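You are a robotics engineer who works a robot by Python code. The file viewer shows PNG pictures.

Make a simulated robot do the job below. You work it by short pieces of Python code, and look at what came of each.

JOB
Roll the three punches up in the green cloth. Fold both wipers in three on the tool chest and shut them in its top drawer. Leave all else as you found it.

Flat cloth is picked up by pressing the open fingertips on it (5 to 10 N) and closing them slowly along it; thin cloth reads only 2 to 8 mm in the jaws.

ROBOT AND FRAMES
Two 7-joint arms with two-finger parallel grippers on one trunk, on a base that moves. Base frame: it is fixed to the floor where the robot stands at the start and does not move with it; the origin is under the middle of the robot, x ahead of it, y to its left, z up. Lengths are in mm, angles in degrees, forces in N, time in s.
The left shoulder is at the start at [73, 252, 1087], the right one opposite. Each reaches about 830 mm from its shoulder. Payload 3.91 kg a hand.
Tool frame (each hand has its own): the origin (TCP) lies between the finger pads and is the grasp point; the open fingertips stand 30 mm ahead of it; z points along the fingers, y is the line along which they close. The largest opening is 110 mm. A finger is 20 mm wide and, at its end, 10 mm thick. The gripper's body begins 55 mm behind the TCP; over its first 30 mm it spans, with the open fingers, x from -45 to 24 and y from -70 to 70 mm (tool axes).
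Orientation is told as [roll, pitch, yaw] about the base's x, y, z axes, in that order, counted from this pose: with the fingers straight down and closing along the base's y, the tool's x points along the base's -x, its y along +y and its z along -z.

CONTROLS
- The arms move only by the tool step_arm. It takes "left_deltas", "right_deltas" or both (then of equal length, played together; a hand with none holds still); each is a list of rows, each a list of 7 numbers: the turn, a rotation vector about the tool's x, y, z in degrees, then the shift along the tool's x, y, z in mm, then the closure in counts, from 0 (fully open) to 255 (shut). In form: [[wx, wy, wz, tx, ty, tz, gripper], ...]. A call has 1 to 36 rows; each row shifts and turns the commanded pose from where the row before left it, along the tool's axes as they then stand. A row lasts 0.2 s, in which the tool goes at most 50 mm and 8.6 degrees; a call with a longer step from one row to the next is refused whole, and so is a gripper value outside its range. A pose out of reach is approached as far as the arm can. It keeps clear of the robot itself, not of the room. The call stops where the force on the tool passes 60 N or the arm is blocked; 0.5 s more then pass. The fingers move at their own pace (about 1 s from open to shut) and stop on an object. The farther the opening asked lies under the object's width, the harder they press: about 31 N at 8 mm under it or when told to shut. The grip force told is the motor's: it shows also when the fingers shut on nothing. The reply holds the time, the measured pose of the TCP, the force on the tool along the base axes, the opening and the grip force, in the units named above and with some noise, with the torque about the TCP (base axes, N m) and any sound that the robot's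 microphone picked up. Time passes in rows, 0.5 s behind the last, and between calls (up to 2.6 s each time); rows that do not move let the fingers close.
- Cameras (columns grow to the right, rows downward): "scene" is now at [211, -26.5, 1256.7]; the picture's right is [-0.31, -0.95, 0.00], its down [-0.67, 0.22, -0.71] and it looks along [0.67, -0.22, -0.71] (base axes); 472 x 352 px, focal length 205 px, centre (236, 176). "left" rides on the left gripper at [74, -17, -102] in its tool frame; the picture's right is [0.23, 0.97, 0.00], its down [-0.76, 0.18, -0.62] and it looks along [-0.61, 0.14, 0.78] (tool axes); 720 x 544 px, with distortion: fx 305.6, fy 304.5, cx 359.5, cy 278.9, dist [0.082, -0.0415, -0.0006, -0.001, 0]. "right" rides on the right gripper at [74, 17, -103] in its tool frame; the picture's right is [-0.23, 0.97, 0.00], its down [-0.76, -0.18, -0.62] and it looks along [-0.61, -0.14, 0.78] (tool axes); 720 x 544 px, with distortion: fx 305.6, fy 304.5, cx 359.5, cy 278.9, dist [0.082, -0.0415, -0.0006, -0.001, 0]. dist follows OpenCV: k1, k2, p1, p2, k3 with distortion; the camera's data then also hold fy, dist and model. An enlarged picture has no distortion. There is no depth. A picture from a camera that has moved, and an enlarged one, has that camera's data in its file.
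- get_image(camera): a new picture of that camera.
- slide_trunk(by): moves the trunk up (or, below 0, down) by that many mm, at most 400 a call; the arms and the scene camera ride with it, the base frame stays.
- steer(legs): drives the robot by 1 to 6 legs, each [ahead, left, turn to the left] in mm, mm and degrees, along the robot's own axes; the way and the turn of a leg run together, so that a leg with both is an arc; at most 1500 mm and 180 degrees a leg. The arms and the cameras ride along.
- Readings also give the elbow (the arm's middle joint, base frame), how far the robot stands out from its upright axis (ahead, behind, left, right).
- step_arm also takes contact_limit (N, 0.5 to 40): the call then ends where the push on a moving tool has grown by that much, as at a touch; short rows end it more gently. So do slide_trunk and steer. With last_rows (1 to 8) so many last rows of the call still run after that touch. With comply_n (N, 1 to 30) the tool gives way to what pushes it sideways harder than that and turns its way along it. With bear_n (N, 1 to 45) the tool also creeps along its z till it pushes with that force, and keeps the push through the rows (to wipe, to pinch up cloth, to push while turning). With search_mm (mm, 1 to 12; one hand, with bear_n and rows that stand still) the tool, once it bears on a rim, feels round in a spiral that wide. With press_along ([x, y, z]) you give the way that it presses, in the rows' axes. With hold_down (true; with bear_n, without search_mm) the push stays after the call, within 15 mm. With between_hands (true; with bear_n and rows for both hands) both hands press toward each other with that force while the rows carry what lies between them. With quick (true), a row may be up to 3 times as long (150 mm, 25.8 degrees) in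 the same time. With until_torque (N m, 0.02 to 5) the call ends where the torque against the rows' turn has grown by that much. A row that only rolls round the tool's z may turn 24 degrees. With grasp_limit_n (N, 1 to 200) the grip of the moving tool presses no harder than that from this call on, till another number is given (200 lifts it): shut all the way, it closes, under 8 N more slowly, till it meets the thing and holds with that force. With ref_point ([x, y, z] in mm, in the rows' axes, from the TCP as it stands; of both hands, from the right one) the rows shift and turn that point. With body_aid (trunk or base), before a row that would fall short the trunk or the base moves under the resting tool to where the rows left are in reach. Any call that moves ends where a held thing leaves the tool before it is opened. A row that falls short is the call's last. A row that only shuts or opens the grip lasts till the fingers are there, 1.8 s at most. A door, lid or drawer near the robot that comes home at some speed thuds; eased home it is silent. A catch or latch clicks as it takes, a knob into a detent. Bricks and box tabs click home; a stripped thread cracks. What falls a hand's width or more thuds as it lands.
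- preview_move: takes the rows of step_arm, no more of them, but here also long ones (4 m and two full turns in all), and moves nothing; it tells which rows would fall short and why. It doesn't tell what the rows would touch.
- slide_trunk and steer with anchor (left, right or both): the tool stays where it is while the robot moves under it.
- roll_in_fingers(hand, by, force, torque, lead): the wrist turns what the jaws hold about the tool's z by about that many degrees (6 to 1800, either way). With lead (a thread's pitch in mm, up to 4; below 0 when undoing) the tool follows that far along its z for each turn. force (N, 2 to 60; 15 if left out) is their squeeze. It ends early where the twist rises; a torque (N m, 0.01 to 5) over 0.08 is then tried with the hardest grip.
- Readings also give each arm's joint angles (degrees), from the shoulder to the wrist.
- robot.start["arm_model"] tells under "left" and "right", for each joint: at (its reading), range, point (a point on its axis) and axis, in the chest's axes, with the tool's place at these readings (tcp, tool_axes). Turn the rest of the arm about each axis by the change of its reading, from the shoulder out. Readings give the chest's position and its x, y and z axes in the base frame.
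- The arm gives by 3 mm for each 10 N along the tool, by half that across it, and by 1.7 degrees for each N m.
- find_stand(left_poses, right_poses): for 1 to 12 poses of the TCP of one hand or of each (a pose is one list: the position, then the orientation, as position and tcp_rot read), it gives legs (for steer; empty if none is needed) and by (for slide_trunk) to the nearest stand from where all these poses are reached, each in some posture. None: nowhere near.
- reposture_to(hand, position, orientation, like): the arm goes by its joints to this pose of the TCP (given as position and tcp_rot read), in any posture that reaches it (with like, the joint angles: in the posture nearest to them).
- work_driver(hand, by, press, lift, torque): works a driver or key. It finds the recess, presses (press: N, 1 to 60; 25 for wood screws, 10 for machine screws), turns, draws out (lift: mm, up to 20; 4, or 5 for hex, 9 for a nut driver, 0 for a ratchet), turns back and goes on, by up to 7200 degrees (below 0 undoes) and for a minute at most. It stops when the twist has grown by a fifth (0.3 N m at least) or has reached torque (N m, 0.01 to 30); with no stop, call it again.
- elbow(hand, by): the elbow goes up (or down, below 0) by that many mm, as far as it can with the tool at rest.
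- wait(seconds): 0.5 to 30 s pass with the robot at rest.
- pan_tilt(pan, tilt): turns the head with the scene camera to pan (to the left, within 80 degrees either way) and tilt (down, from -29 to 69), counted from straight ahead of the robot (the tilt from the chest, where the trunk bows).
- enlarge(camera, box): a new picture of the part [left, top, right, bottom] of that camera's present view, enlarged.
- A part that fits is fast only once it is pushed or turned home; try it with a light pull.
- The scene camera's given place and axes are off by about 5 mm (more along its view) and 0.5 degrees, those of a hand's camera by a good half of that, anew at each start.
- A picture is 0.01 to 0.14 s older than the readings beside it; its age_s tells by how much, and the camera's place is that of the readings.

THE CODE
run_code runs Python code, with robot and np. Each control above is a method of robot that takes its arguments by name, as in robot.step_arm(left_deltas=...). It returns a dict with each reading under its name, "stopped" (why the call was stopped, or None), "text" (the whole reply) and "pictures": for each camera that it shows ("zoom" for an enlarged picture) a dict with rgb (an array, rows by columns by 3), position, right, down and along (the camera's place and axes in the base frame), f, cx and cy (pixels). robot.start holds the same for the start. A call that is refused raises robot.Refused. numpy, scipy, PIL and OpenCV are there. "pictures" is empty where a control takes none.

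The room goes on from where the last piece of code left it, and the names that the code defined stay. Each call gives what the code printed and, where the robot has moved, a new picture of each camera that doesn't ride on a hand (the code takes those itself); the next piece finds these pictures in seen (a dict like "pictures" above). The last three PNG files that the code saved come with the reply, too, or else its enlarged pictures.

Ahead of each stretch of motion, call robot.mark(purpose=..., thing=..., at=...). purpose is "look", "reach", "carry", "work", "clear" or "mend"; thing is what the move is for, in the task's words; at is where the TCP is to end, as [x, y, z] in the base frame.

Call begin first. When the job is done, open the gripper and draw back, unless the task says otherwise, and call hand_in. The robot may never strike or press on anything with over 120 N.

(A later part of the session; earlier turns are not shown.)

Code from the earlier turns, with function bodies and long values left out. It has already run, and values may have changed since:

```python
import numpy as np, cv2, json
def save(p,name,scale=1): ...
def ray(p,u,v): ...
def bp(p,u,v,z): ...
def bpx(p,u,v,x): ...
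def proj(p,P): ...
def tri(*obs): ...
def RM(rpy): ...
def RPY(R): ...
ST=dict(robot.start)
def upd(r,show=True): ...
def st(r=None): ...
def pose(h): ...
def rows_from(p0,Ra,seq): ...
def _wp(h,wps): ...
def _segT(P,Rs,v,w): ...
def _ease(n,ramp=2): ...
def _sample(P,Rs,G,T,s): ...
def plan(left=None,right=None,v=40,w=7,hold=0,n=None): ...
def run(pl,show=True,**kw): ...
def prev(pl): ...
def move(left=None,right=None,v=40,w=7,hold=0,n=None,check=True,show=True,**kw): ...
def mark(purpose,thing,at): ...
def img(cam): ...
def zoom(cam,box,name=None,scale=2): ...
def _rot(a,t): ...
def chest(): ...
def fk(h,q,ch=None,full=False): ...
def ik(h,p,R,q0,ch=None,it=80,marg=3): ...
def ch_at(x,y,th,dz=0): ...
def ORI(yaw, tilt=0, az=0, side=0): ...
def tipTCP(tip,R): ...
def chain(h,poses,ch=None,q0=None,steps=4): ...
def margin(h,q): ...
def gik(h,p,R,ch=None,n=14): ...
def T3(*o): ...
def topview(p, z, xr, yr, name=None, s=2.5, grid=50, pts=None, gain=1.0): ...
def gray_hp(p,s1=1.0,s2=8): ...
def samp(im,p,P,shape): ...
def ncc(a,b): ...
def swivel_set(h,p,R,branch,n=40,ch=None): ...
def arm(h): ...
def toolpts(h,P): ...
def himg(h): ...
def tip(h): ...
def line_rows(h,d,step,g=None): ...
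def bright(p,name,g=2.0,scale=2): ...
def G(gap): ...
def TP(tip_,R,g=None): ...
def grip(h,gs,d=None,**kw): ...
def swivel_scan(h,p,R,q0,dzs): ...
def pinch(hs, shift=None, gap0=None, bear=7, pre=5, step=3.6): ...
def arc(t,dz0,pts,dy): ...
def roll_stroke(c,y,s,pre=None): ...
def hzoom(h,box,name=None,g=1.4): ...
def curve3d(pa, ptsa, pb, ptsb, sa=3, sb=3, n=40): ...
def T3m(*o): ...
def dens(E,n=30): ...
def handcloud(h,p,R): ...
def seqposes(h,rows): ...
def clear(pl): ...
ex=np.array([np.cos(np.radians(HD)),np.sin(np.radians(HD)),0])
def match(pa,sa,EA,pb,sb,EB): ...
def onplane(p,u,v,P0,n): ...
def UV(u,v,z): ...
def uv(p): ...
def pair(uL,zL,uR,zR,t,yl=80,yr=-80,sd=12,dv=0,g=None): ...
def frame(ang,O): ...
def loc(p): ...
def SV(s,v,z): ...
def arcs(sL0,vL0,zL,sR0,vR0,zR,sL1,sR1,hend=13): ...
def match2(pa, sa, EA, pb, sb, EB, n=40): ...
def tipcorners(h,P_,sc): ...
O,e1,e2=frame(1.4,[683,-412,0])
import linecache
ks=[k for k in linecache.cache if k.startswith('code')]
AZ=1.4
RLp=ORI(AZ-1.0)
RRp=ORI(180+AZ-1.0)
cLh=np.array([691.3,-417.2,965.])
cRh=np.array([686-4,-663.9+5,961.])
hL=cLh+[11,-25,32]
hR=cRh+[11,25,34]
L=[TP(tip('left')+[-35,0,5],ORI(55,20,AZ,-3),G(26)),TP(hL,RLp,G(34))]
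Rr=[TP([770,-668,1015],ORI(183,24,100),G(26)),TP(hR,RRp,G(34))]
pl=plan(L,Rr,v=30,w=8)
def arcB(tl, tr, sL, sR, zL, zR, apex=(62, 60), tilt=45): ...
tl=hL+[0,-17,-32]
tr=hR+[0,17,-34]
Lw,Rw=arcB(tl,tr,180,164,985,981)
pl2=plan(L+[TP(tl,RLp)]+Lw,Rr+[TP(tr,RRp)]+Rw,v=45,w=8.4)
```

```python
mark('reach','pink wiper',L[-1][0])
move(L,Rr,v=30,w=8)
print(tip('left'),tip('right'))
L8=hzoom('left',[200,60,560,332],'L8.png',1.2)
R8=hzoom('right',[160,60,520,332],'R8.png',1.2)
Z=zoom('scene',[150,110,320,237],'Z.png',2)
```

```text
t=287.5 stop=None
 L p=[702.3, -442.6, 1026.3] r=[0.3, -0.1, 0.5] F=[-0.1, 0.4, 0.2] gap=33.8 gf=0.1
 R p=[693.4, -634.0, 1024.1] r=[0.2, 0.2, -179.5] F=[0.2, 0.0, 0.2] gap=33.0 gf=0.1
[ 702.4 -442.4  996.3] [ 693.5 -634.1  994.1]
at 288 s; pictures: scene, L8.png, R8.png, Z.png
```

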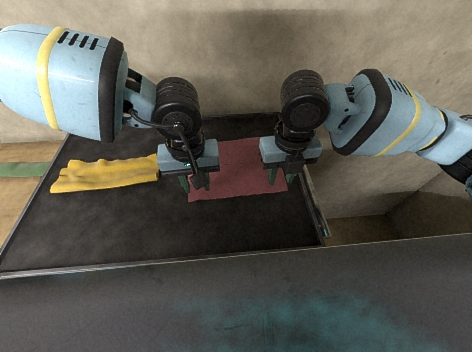

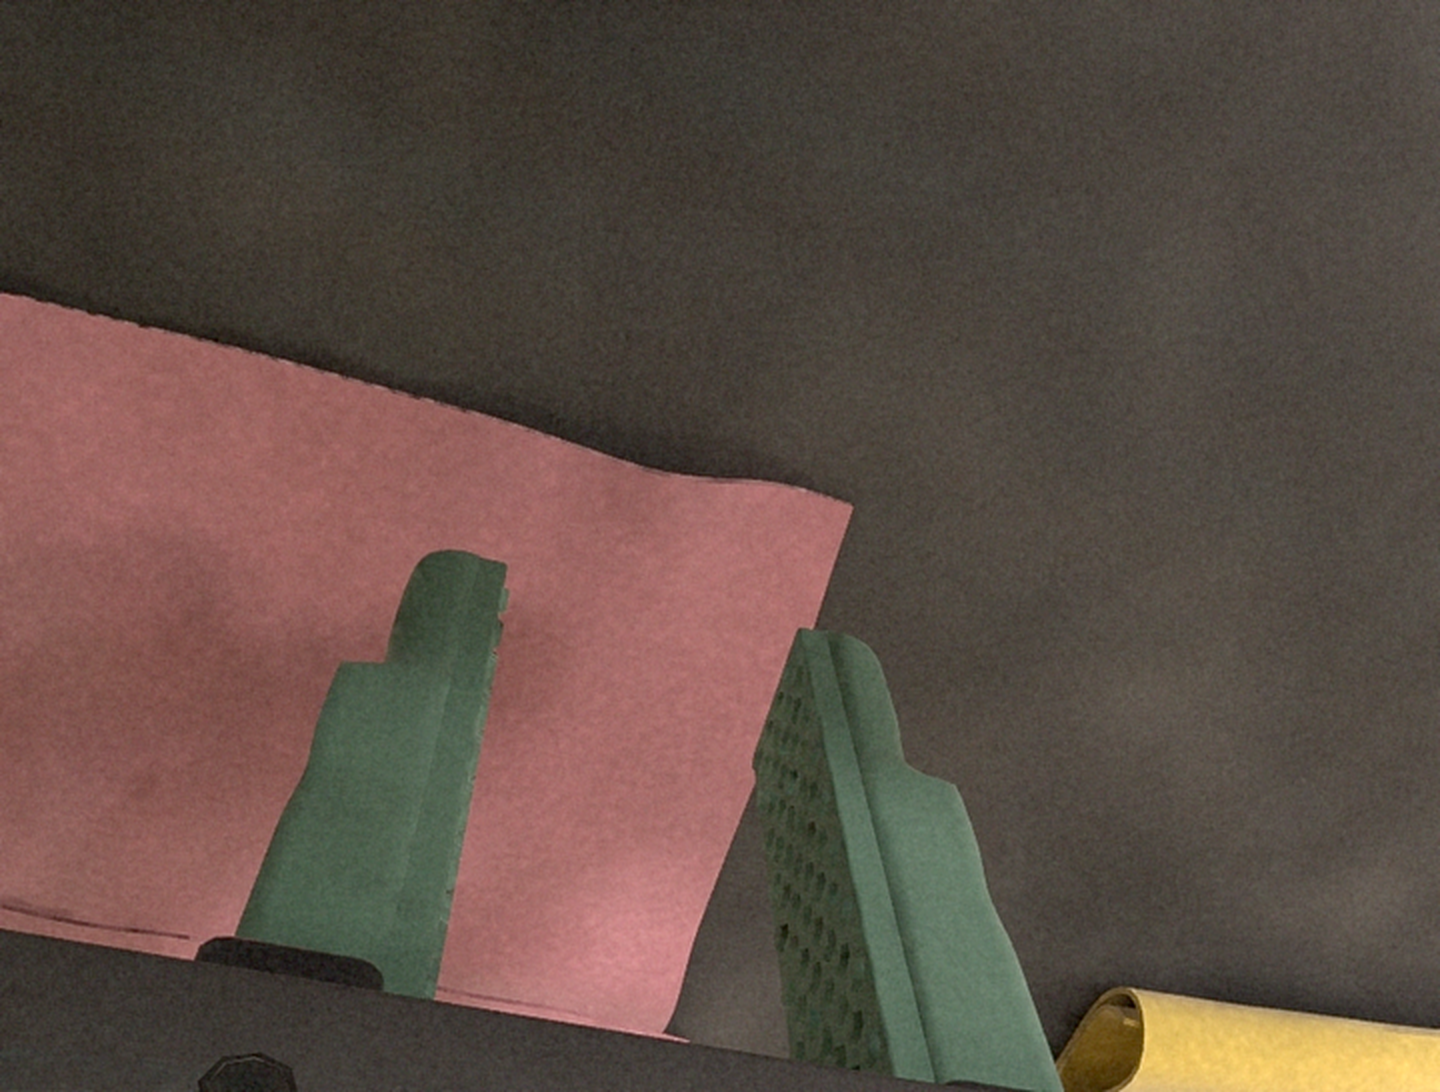

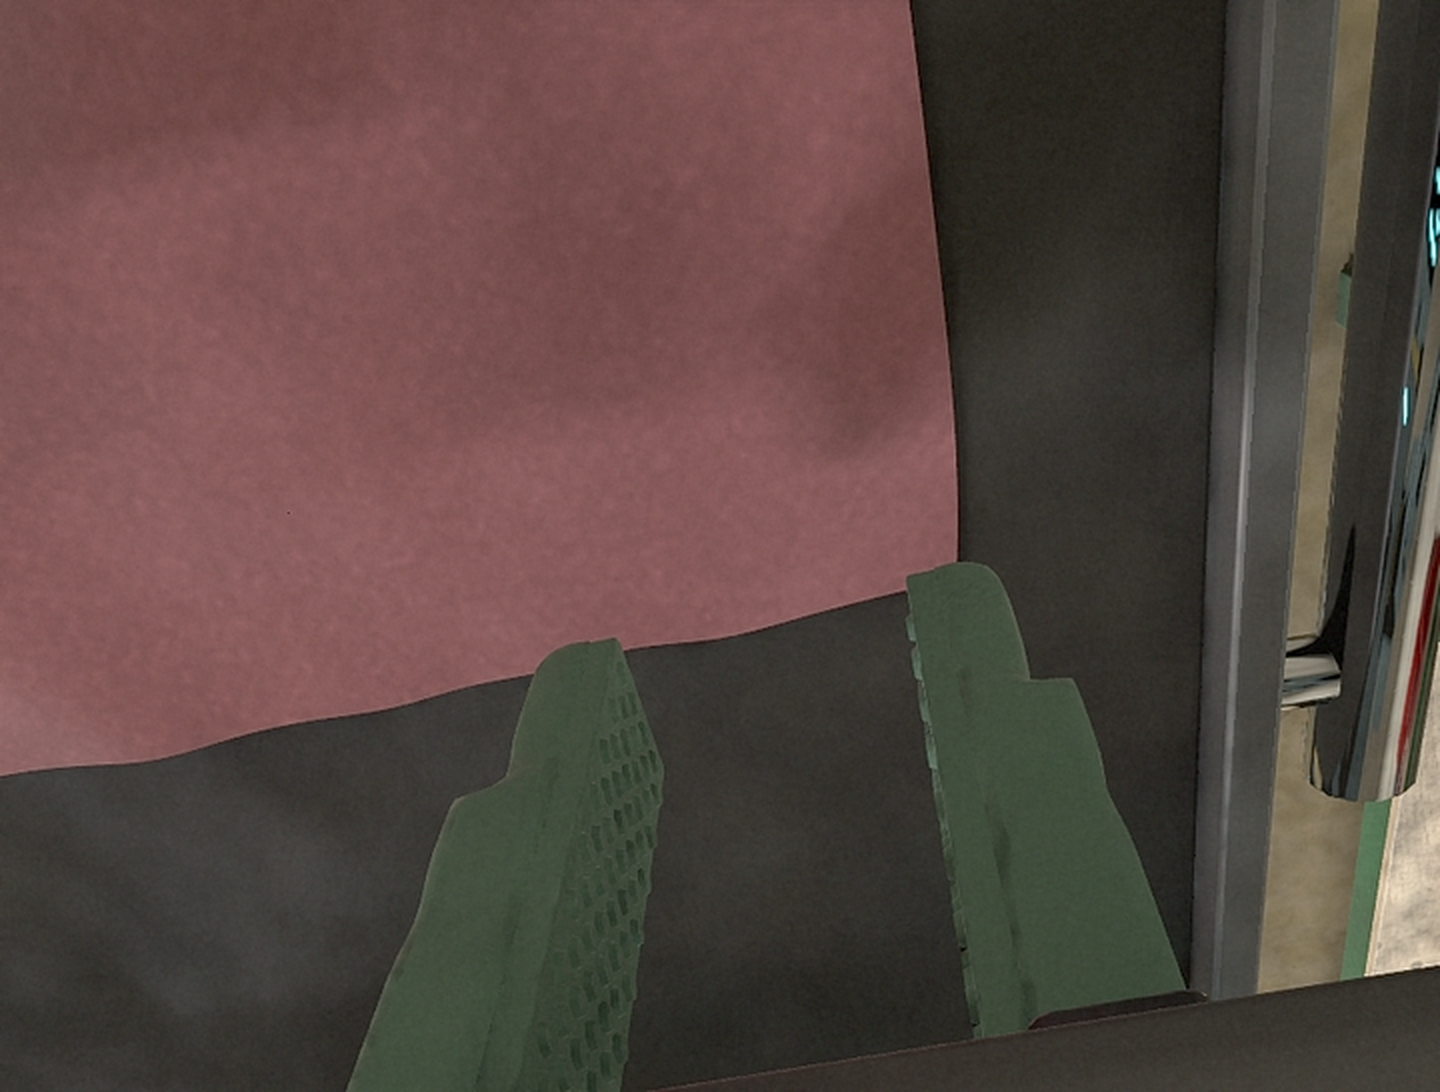

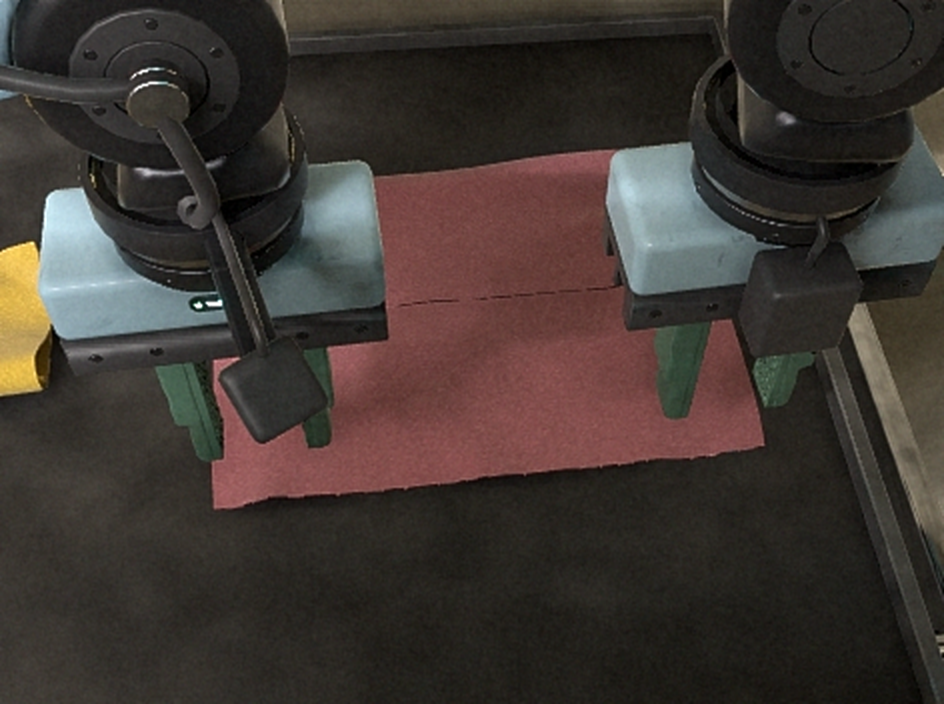

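```python
for n,(u,v) in [('corner',(853,505)),('side',(800,690)),('side2',(700,930)),('hem20',(680,474)),('hem40',(500,420)),('hem90',(0,293))]:
    print('L',n,bp(L8,u/2,v/2,966).round(1))
for n,(u,v) in [('corner',(958,578)),('side',(955,420)),('side2',(915,40)),('hem20',(740,633)),('hem40',(530,675)),('hem90',(0,775))]:
    print('R',n,bp(R8,u/2,v/2,962).round(1))
for h,p in(('left',L8),('right',R8)):
    P,R=pose(h);g=ST[h+'_finger_gap']
    print(h,[ (proj(p,P+R@np.array([10,s*g/2,30]))*2).round() for s in(-1,1)])
```

```text
L corner [ 687.5 -416.   966. ]
L side [ 716.5 -413.9  966. ]
L side2 [ 765.9 -415.7  966. ]
L hem20 [ 688.9 -439.8  966. ]
L hem40 [ 687.5 -464.3  966. ]
L hem90 [ 686.6 -525.8  966. ]
R corner [ 686.1 -661.   962. ]
R side [ 708.3 -663.4  962. ]
R side2 [ 750.5 -664.5  962. ]
R hem20 [ 684.5 -628.8  962. ]
R hem40 [ 684.7 -596.5  962. ]
R hem90 [ 686.1 -508.9  962. ]
left [array([513., 565.]), array([797., 626.])]
right [array([606., 637.]), array([881., 579.])]
at 288 s; pictures: none, as the robot has not moved
```

```python
tL=np.array([699,-441,968.]);tR=np.array([697.5,-634,964.5])
mark('reach','pink wiper',tL+[0,0,28])
move([TP(tL,RLp,G(35))],[TP(tR,RRp,G(34))],v=12)
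pinch(['left','right'],shift={'left':[0,-16,0],'right':[0,15.5,0]},pre=4,bear=8,step=3.2)
print(tip('left'),tip('right'))
L8=hzoom('left',[240,90,520,301],'L8.png',1.2)
R8=hzoom('right',[200,90,480,301],'R8.png',1.2)
Z=zoom('scene',[170,130,300,227],'Z.png',2)
```

```text
t=288.9 stop=None
 L p=[699.1, -441.3, 998.0] r=[-0.2, 0.0, 0.5] F=[-0.3, 0.2, 0.3] gap=33.8 gf=0.1
 R p=[697.2, -634.2, 994.3] r=[0.2, 0.1, -179.5] F=[0.0, 0.0, 0.0] gap=33.0 gf=0.1
t=292.2 stop=None
 L p=[699.8, -457.0, 994.3] r=[0.1, 0.0, 0.4] F=[-0.5, 1.7, 6.6] gap=2.6 gf=14.0
 R p=[696.7, -618.6, 990.4] r=[0.3, 0.1, -179.4] F=[0.3, -2.1, 9.6] gap=2.3 gf=27.6
[ 699.8 -456.9  964.3] [ 696.8 -618.8  960.4]
at 292 s; pictures: scene, L8.png, R8.png, Z.png
```

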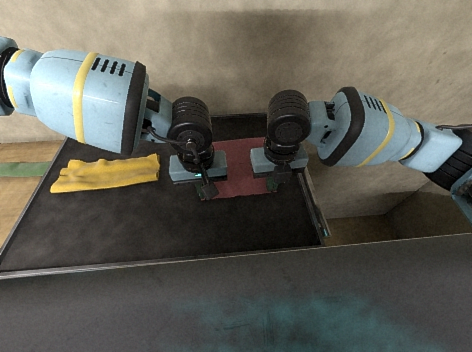

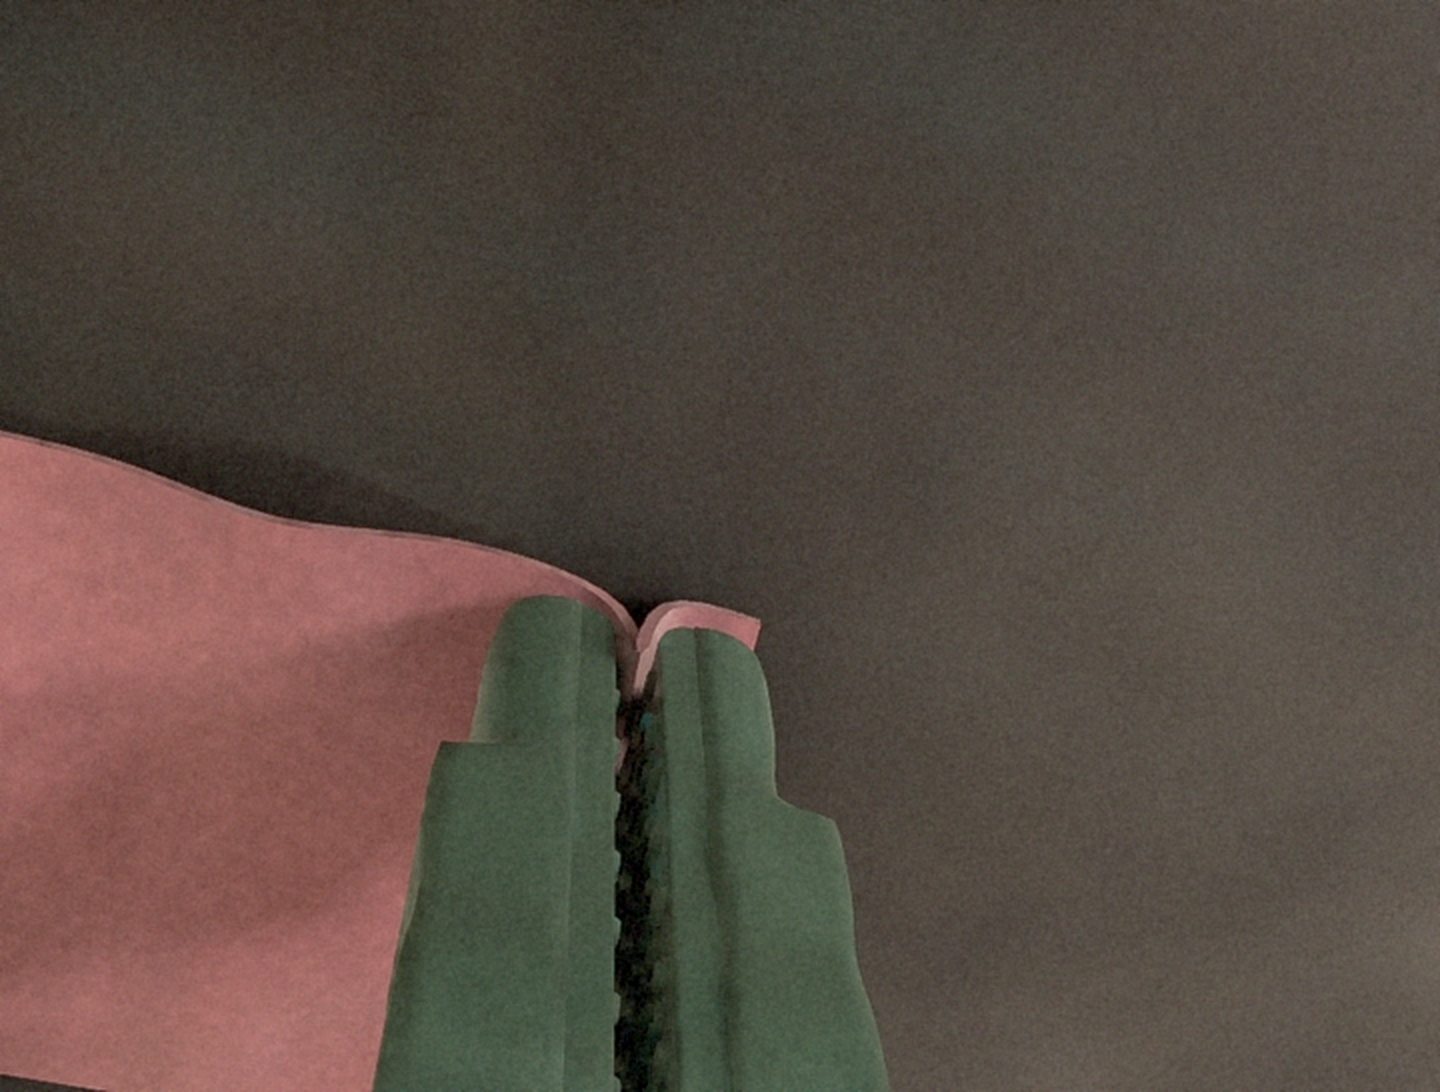

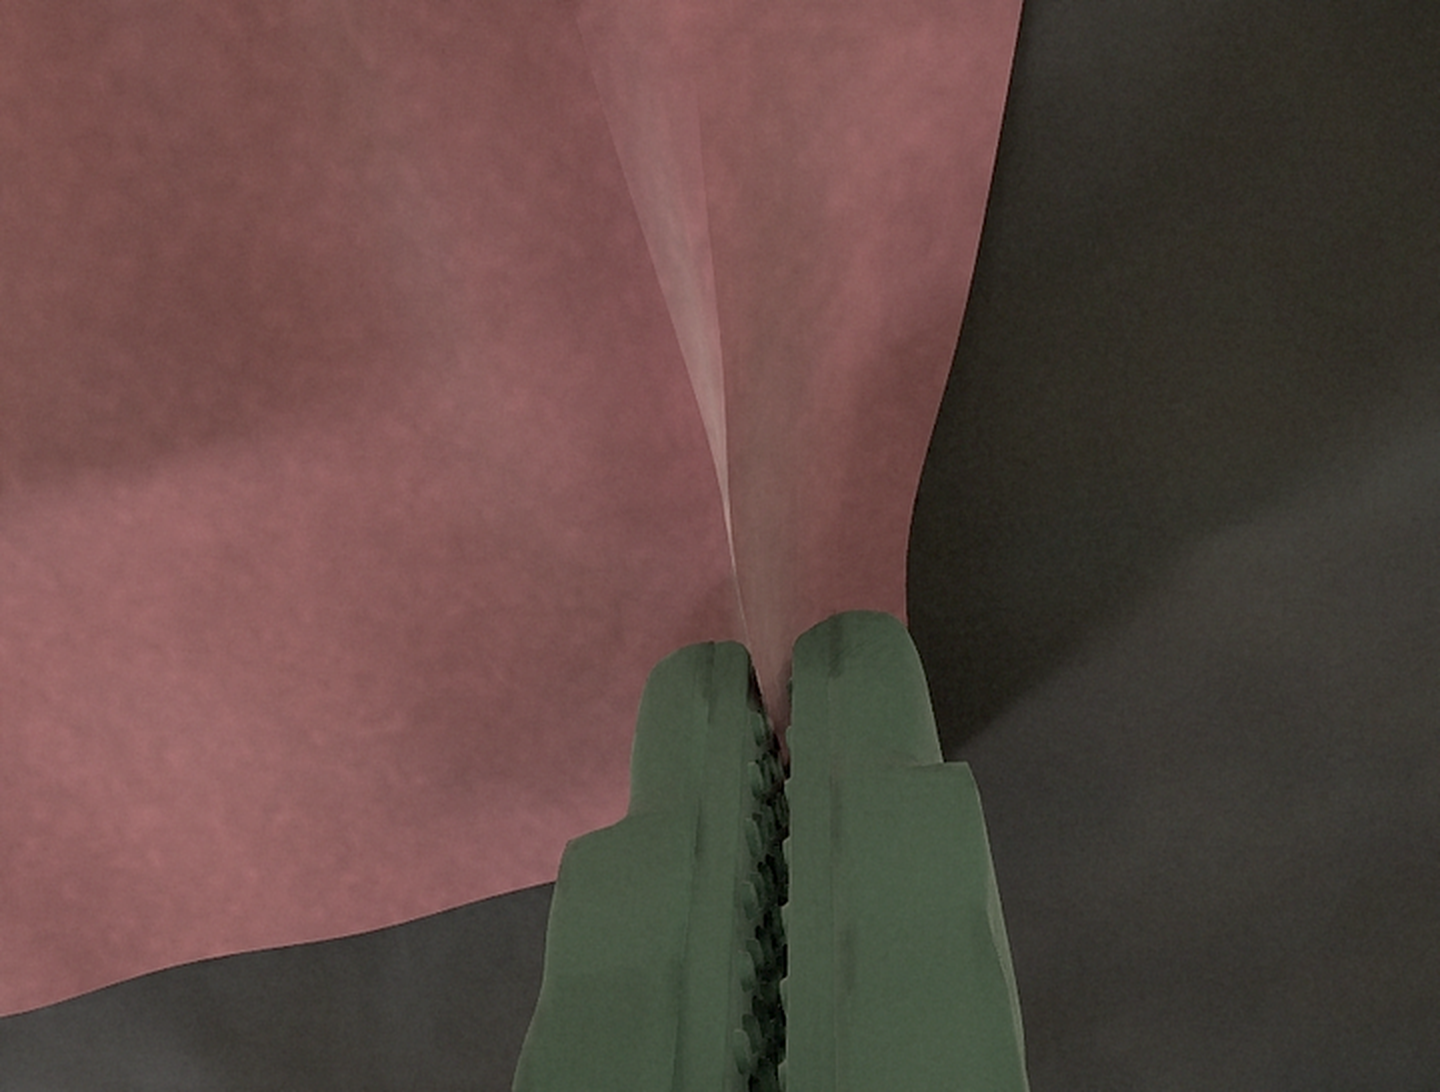

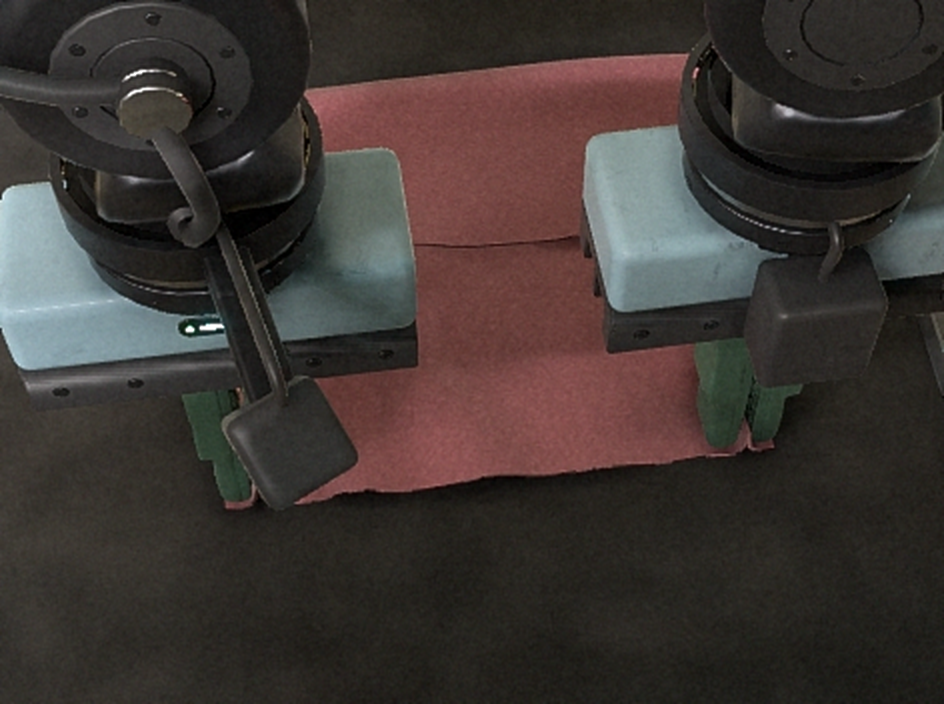

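```python
Lw,Rw=arcB(tip('left')+[0,-2,0],tip('right')+[0,2,0],176,164,988,984,apex=(52,52))
pl=plan(Lw,Rw,v=14,w=7.5);clear(pl);print(prev(pl))
mark('work','pink wiper',Lw[-1][0])
move(Lw,Rw,v=14,w=7.5)
print(loc(tip('left')),loc(tip('right')))
L8=hzoom('left',[160,60,620,407],'L8.png',1.2)
R8=hzoom('right',[120,60,580,407],'R8.png',1.2)
Z=zoom('scene',[170,116,300,213],'Z.png',2)
```

```text
clear [24, 31, 40, 51, 64, 74, 85, 99, 114, 125, 127, 130, 133, 136, 138, 137, 135, 134, 133, 132, 132, 132, 132, 133, 135, 138, 140, 141]
span [160, 156, 154, 154, 154, 154, 154, 153, 153, 153, 153, 154, 154, 154, 154, 155, 155, 156, 156, 156, 157, 157, 158, 158, 159, 161, 162, 162]
every row is in reach
t=298.3 stop=None
 L p=[860.0, -431.6, 1005.7] r=[45.2, 0.2, -178.6] F=[-0.2, 0.7, 0.3] gap=2.6 gf=13.9
 R p=[853.2, -636.6, 1001.2] r=[45.3, 0.2, 1.1] F=[0.0, 0.0, -0.2] gap=2.3 gf=28.0
[176.5 -45.2 984.6] [ 164.7 -207.4  980.1]
at 298 s; pictures: scene, L8.png, R8.png, Z.png
```

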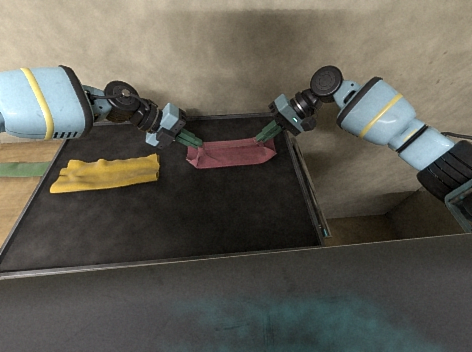

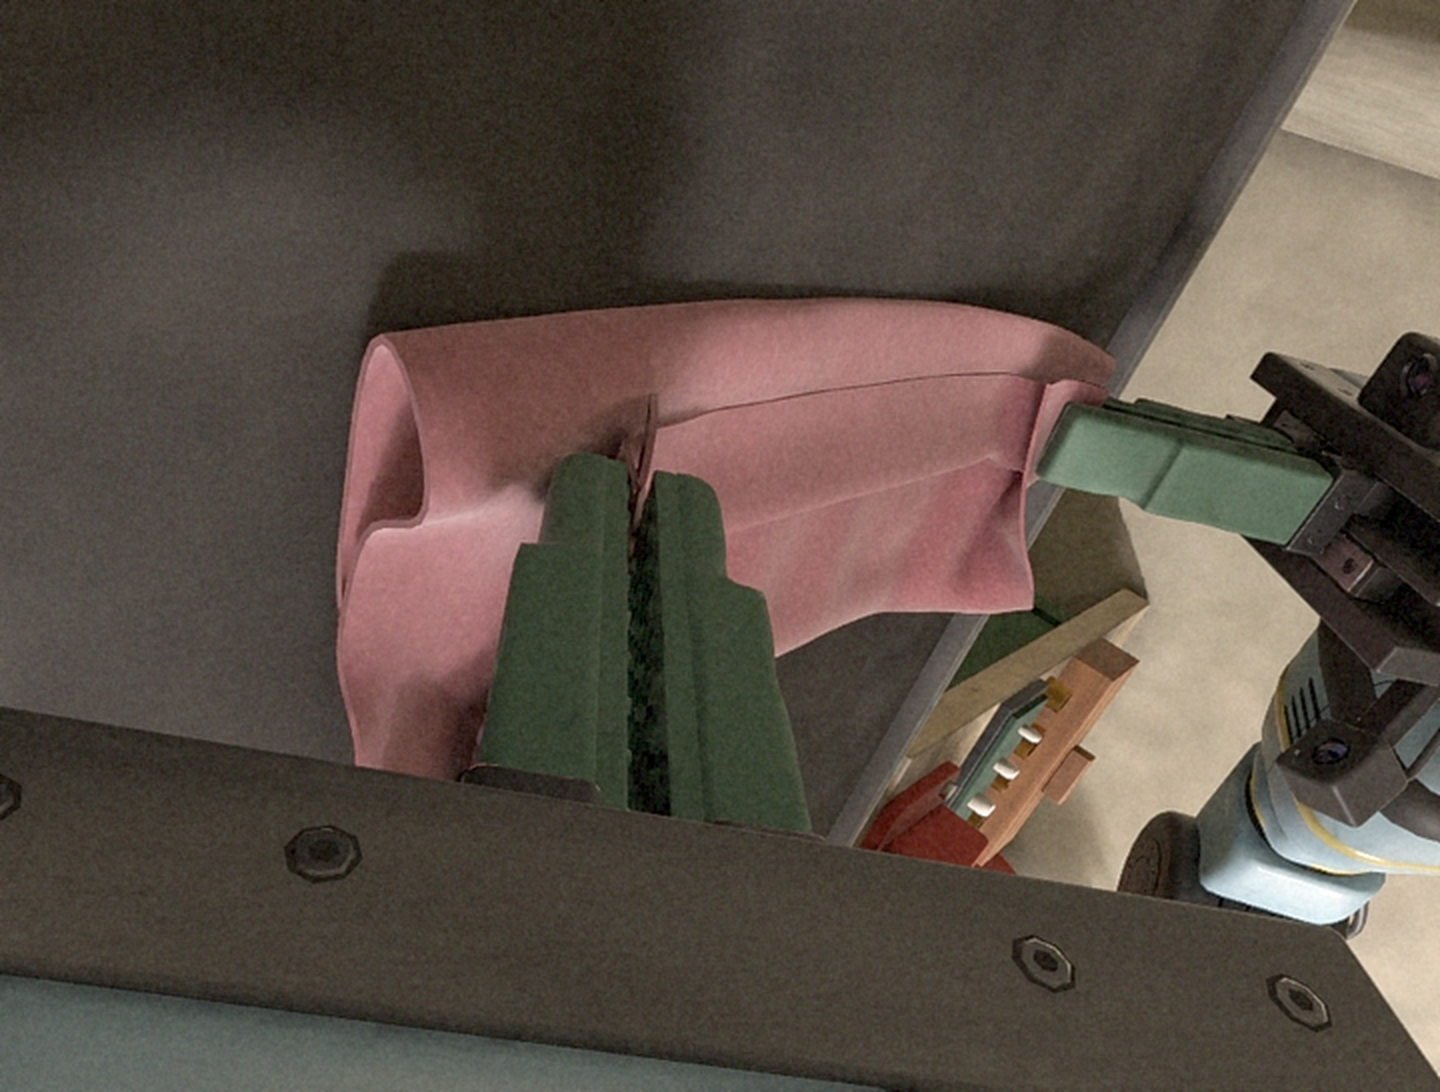

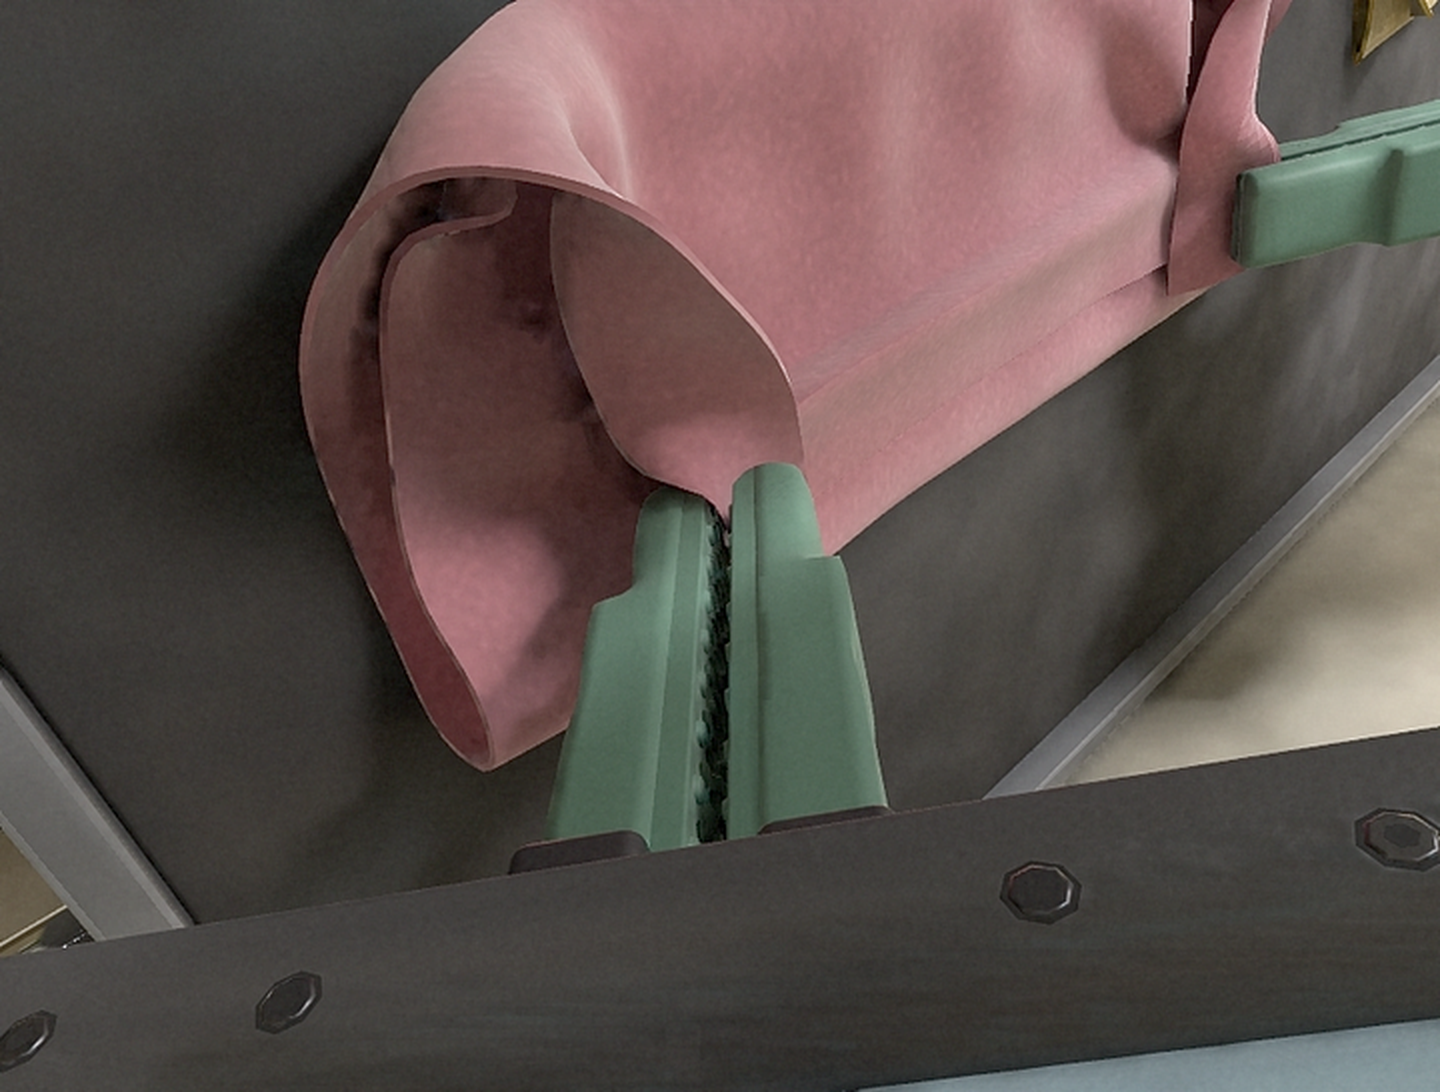

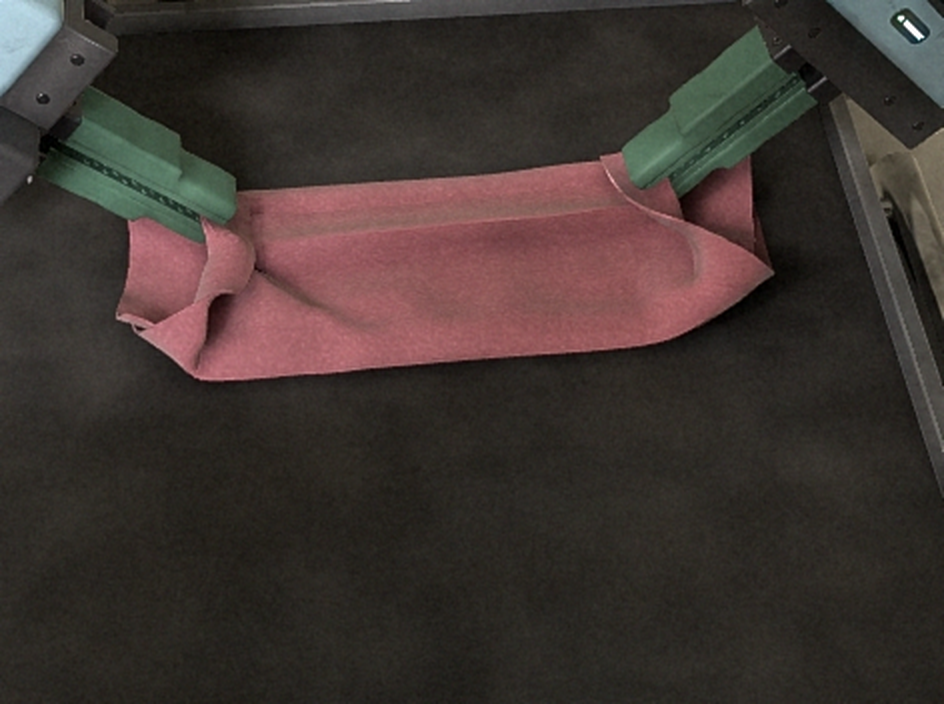

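```python
tL=tip('left');tR=tip('right');pL,RL=pose('left');pR,RR=pose('right')
def updir(R):
    y=R[:,1];return y if y[2]>0 else -y
uL=updir(RL);uR=updir(RR);print(uL,uR)
# lower finger stays (drifts 4 mm outward), upper finger rises
L=[TP(tL+uL*8+e2*2,RL,G(19)),TP(tL+uL*16.5+e2*4,RL,G(36))]
Rr=[TP(tR+uR*8-e2*2,RR,G(19)),TP(tR+uR*16.5-e2*4,RR,G(36))]
mark('clear','pink wiper',L[-1][0])
move(L,Rr,v=5)
L8=hzoom('left',[160,60,620,407],'L8.png',1.2)
R8=hzoom('right',[120,60,580,407],'R8.png',1.2)
Z=zoom('scene',[170,116,300,213],'Z.png',2)
```

```text
[ 0.  -0.7  0.7] [-0.   0.7  0.7]
t=300.3 stop=None
 L p=[859.4, -438.9, 1017.3] r=[45.2, 0.2, -178.6] F=[0.0, 0.6, 0.1] gap=35.6 gf=0.0
 R p=[852.8, -629.3, 1012.8] r=[45.3, 0.2, 1.1] F=[0.0, 0.0, -0.3] gap=35.6 gf=0.1
at 300 s; pictures: scene, L8.png, R8.png, Z.png
```

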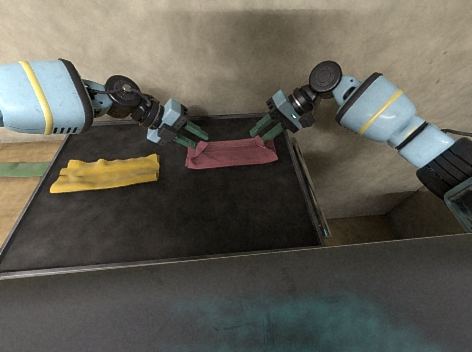

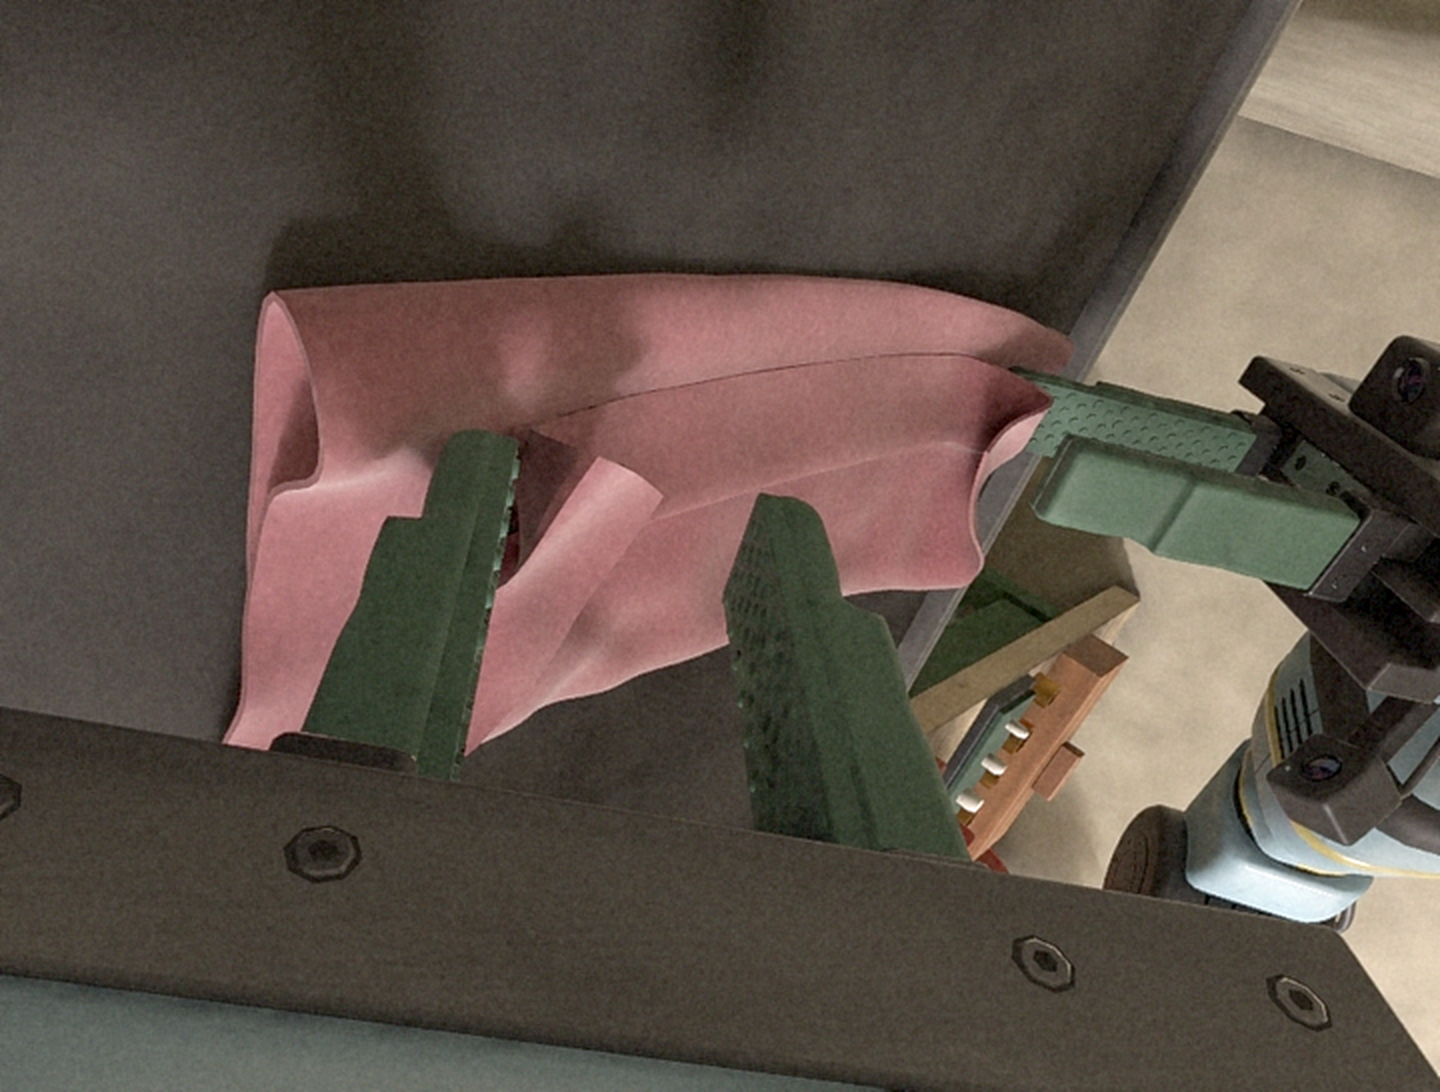

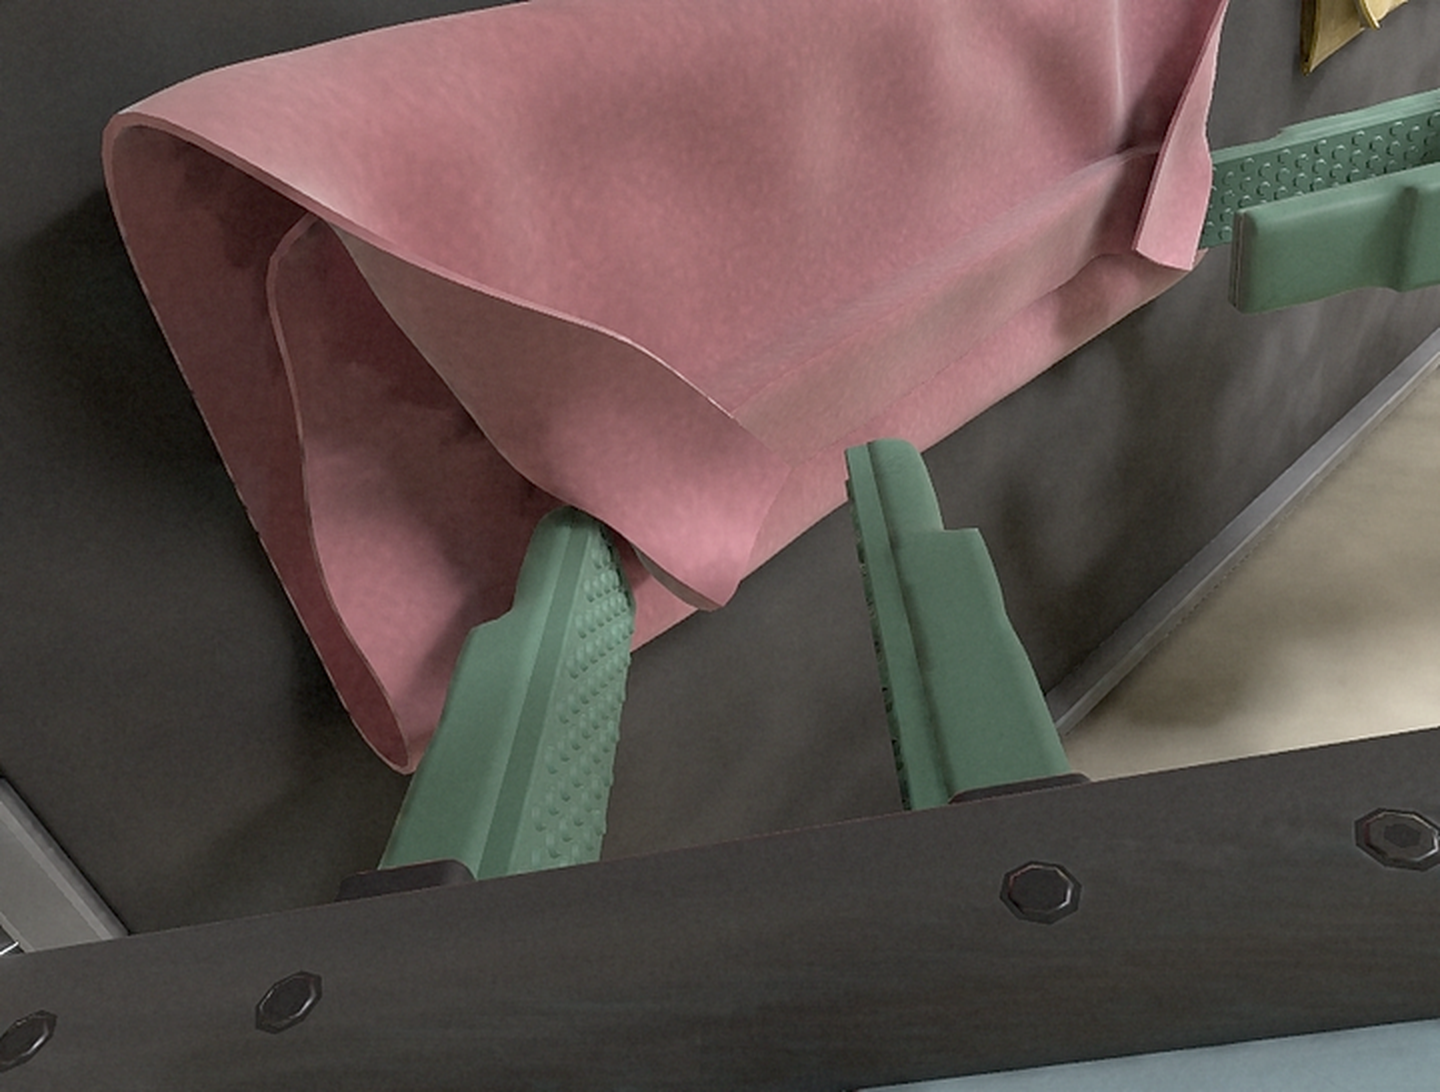

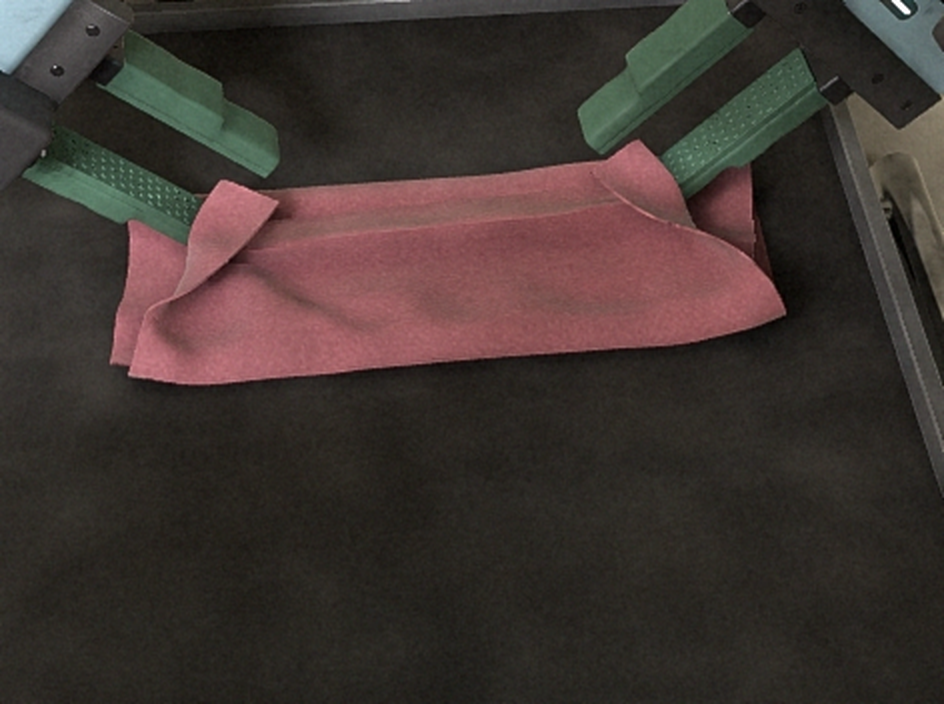

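```python
def show3(n,*a):
    X=T3m(*a); X0=X[0] if isinstance(X,tuple) else X; print(n,loc(np.array(X0)).round(1),X[1:] if isinstance(X,tuple) else '')
show3('Ltip',(L8,2,662,495),(Z,2,277,201))
show3('Ltip b',(L8,2,662,495),(R8,2,1133,248))
show3('Lcrease',(L8,2,603,458),(Z,2,219,180))
show3('Rtip',(R8,2,795,465),(Z,2,594,175))
show3('Rcrease',(R8,2,718,608),(Z,2,639,140))
show3('Rfold near',(R8,2,118,113),(Z,2,786,315))
show3('Rfold far',(R8,2,410,770),(Z,2,750,166))
for h,u in(('left',uL),('right',uR)):
    print(h,'upper',loc(tip(h)+u*17.8).round(1),'lower',loc(tip(h)-u*17.8).round(1))
print('Lfold far',loc(bp(L8,273/2,293/2,970)))
```

```text
Ltip [174.6 -66.3 988.5] ([2.6, 2.6],)
Ltip b [171.5 -70.1 988.1] ([2.9, 2.9],)
Lcrease [186.9 -44.8 991.8] ([3.0, 3.0],)
Rtip [ 157.8 -189.2  997.4] ([0.0, 0.0],)
Rcrease [ 171.2 -210.5  998.7] ([1.4, 1.4],)
Rfold near [  91.5 -250.1  979.4] ([1.5, 1.5],)
Rfold far [ 171.6 -258.1  980.5] ([1.3, 1.3],)
left upper [ 175.7  -65.  1008.8] lower [175.8 -39.9 983.5]
right upper [ 164.6 -187.5 1004.4] lower [ 164.4 -212.6  979. ]
Lfold far [205.3  -8.6 970. ]
at 300 s; pictures: none, as the robot has not moved
```

```python
def byfinger(h,s,v,z,tilt,gap,yaw):
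    sg=1 if h=='left' else -1
    R=ORI(yaw,tilt,AZ-sg*90); y=R[:,1]; inn=y if (y@e2)*sg<0 else -y
    return TP(SV(s,v,z)-inn*gap/2,R,G(gap))
yl=AZ+180;yr=AZ
L=[byfinger('left',175,-77,1001,27,48,yl),byfinger('left',174,-80,986,9,58,yl),byfinger('left',174,-72,978,2,58,yl),byfinger('left',175,-45,977,0,48,yl),byfinger('left',176,-4,976,0,24,yl),byfinger('left',175,4,990,0,20,yl)]
Rr=[byfinger('right',163,-177,998,27,48,yr),byfinger('right',162,-175,984,9,58,yr),byfinger('right',162,-183,976,2,58,yr),byfinger('right',162,-210,976,0,48,yr),byfinger('right',162,-253,975,0,24,yr),byfinger('right',161,-261,990,0,20,yr)]
pl=plan(L,Rr,v=9,w=6);clear(pl);print(prev(pl))
for h in('left','right'):
    cl=[handcloud(h,*q) for q in seqposes(h,pl[h+'_deltas'])]
    print('maxu',max(int((c_@ex).max()) for c_ in cl))
```

```text
clear [125, 121, 117, 97, 77, 58, 43, 35, 44, 61, 79, 98, 117, 131, 140, 144, 145]
span [147, 145, 143, 143, 145, 148, 152, 164, 180, 200, 219, 239, 257, 272, 280, 284, 285]
every row is in reach
maxu 979
maxu 942
at 300 s; pictures: scene
```

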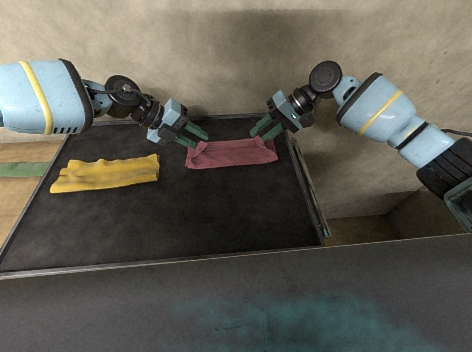

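```python
L[0]=byfinger('left',175,-77,1003,27,48,yl);Rr[0]=byfinger('right',163,-177,1001,27,48,yr)
L[1]=byfinger('left',174,-80,987,9,58,yl);Rr[1]=byfinger('right',162,-175,985,9,58,yr)
mark('work','pink wiper',L[-1][0])
move(L,Rr,v=9,w=6)
L8=hzoom('left',[160,60,620,407],'L8.png',1.2)
R8=hzoom('right',[120,60,580,407],'R8.png',1.2)
Z=zoom('scene',[170,116,300,213],'Z.png',2)
```

```text
t=304.3 stop=None
 L p=[857.5, -393.2, 1019.8] r=[0.0, 0.0, -178.6] F=[-0.2, 0.0, 0.0] gap=18.7 gf=0.2
 R p=[850.8, -679.3, 1020.1] r=[0.0, 0.1, 1.6] F=[0.2, 0.0, 0.4] gap=18.5 gf=0.1
at 304 s; pictures: scene, L8.png, R8.png, Z.png
```

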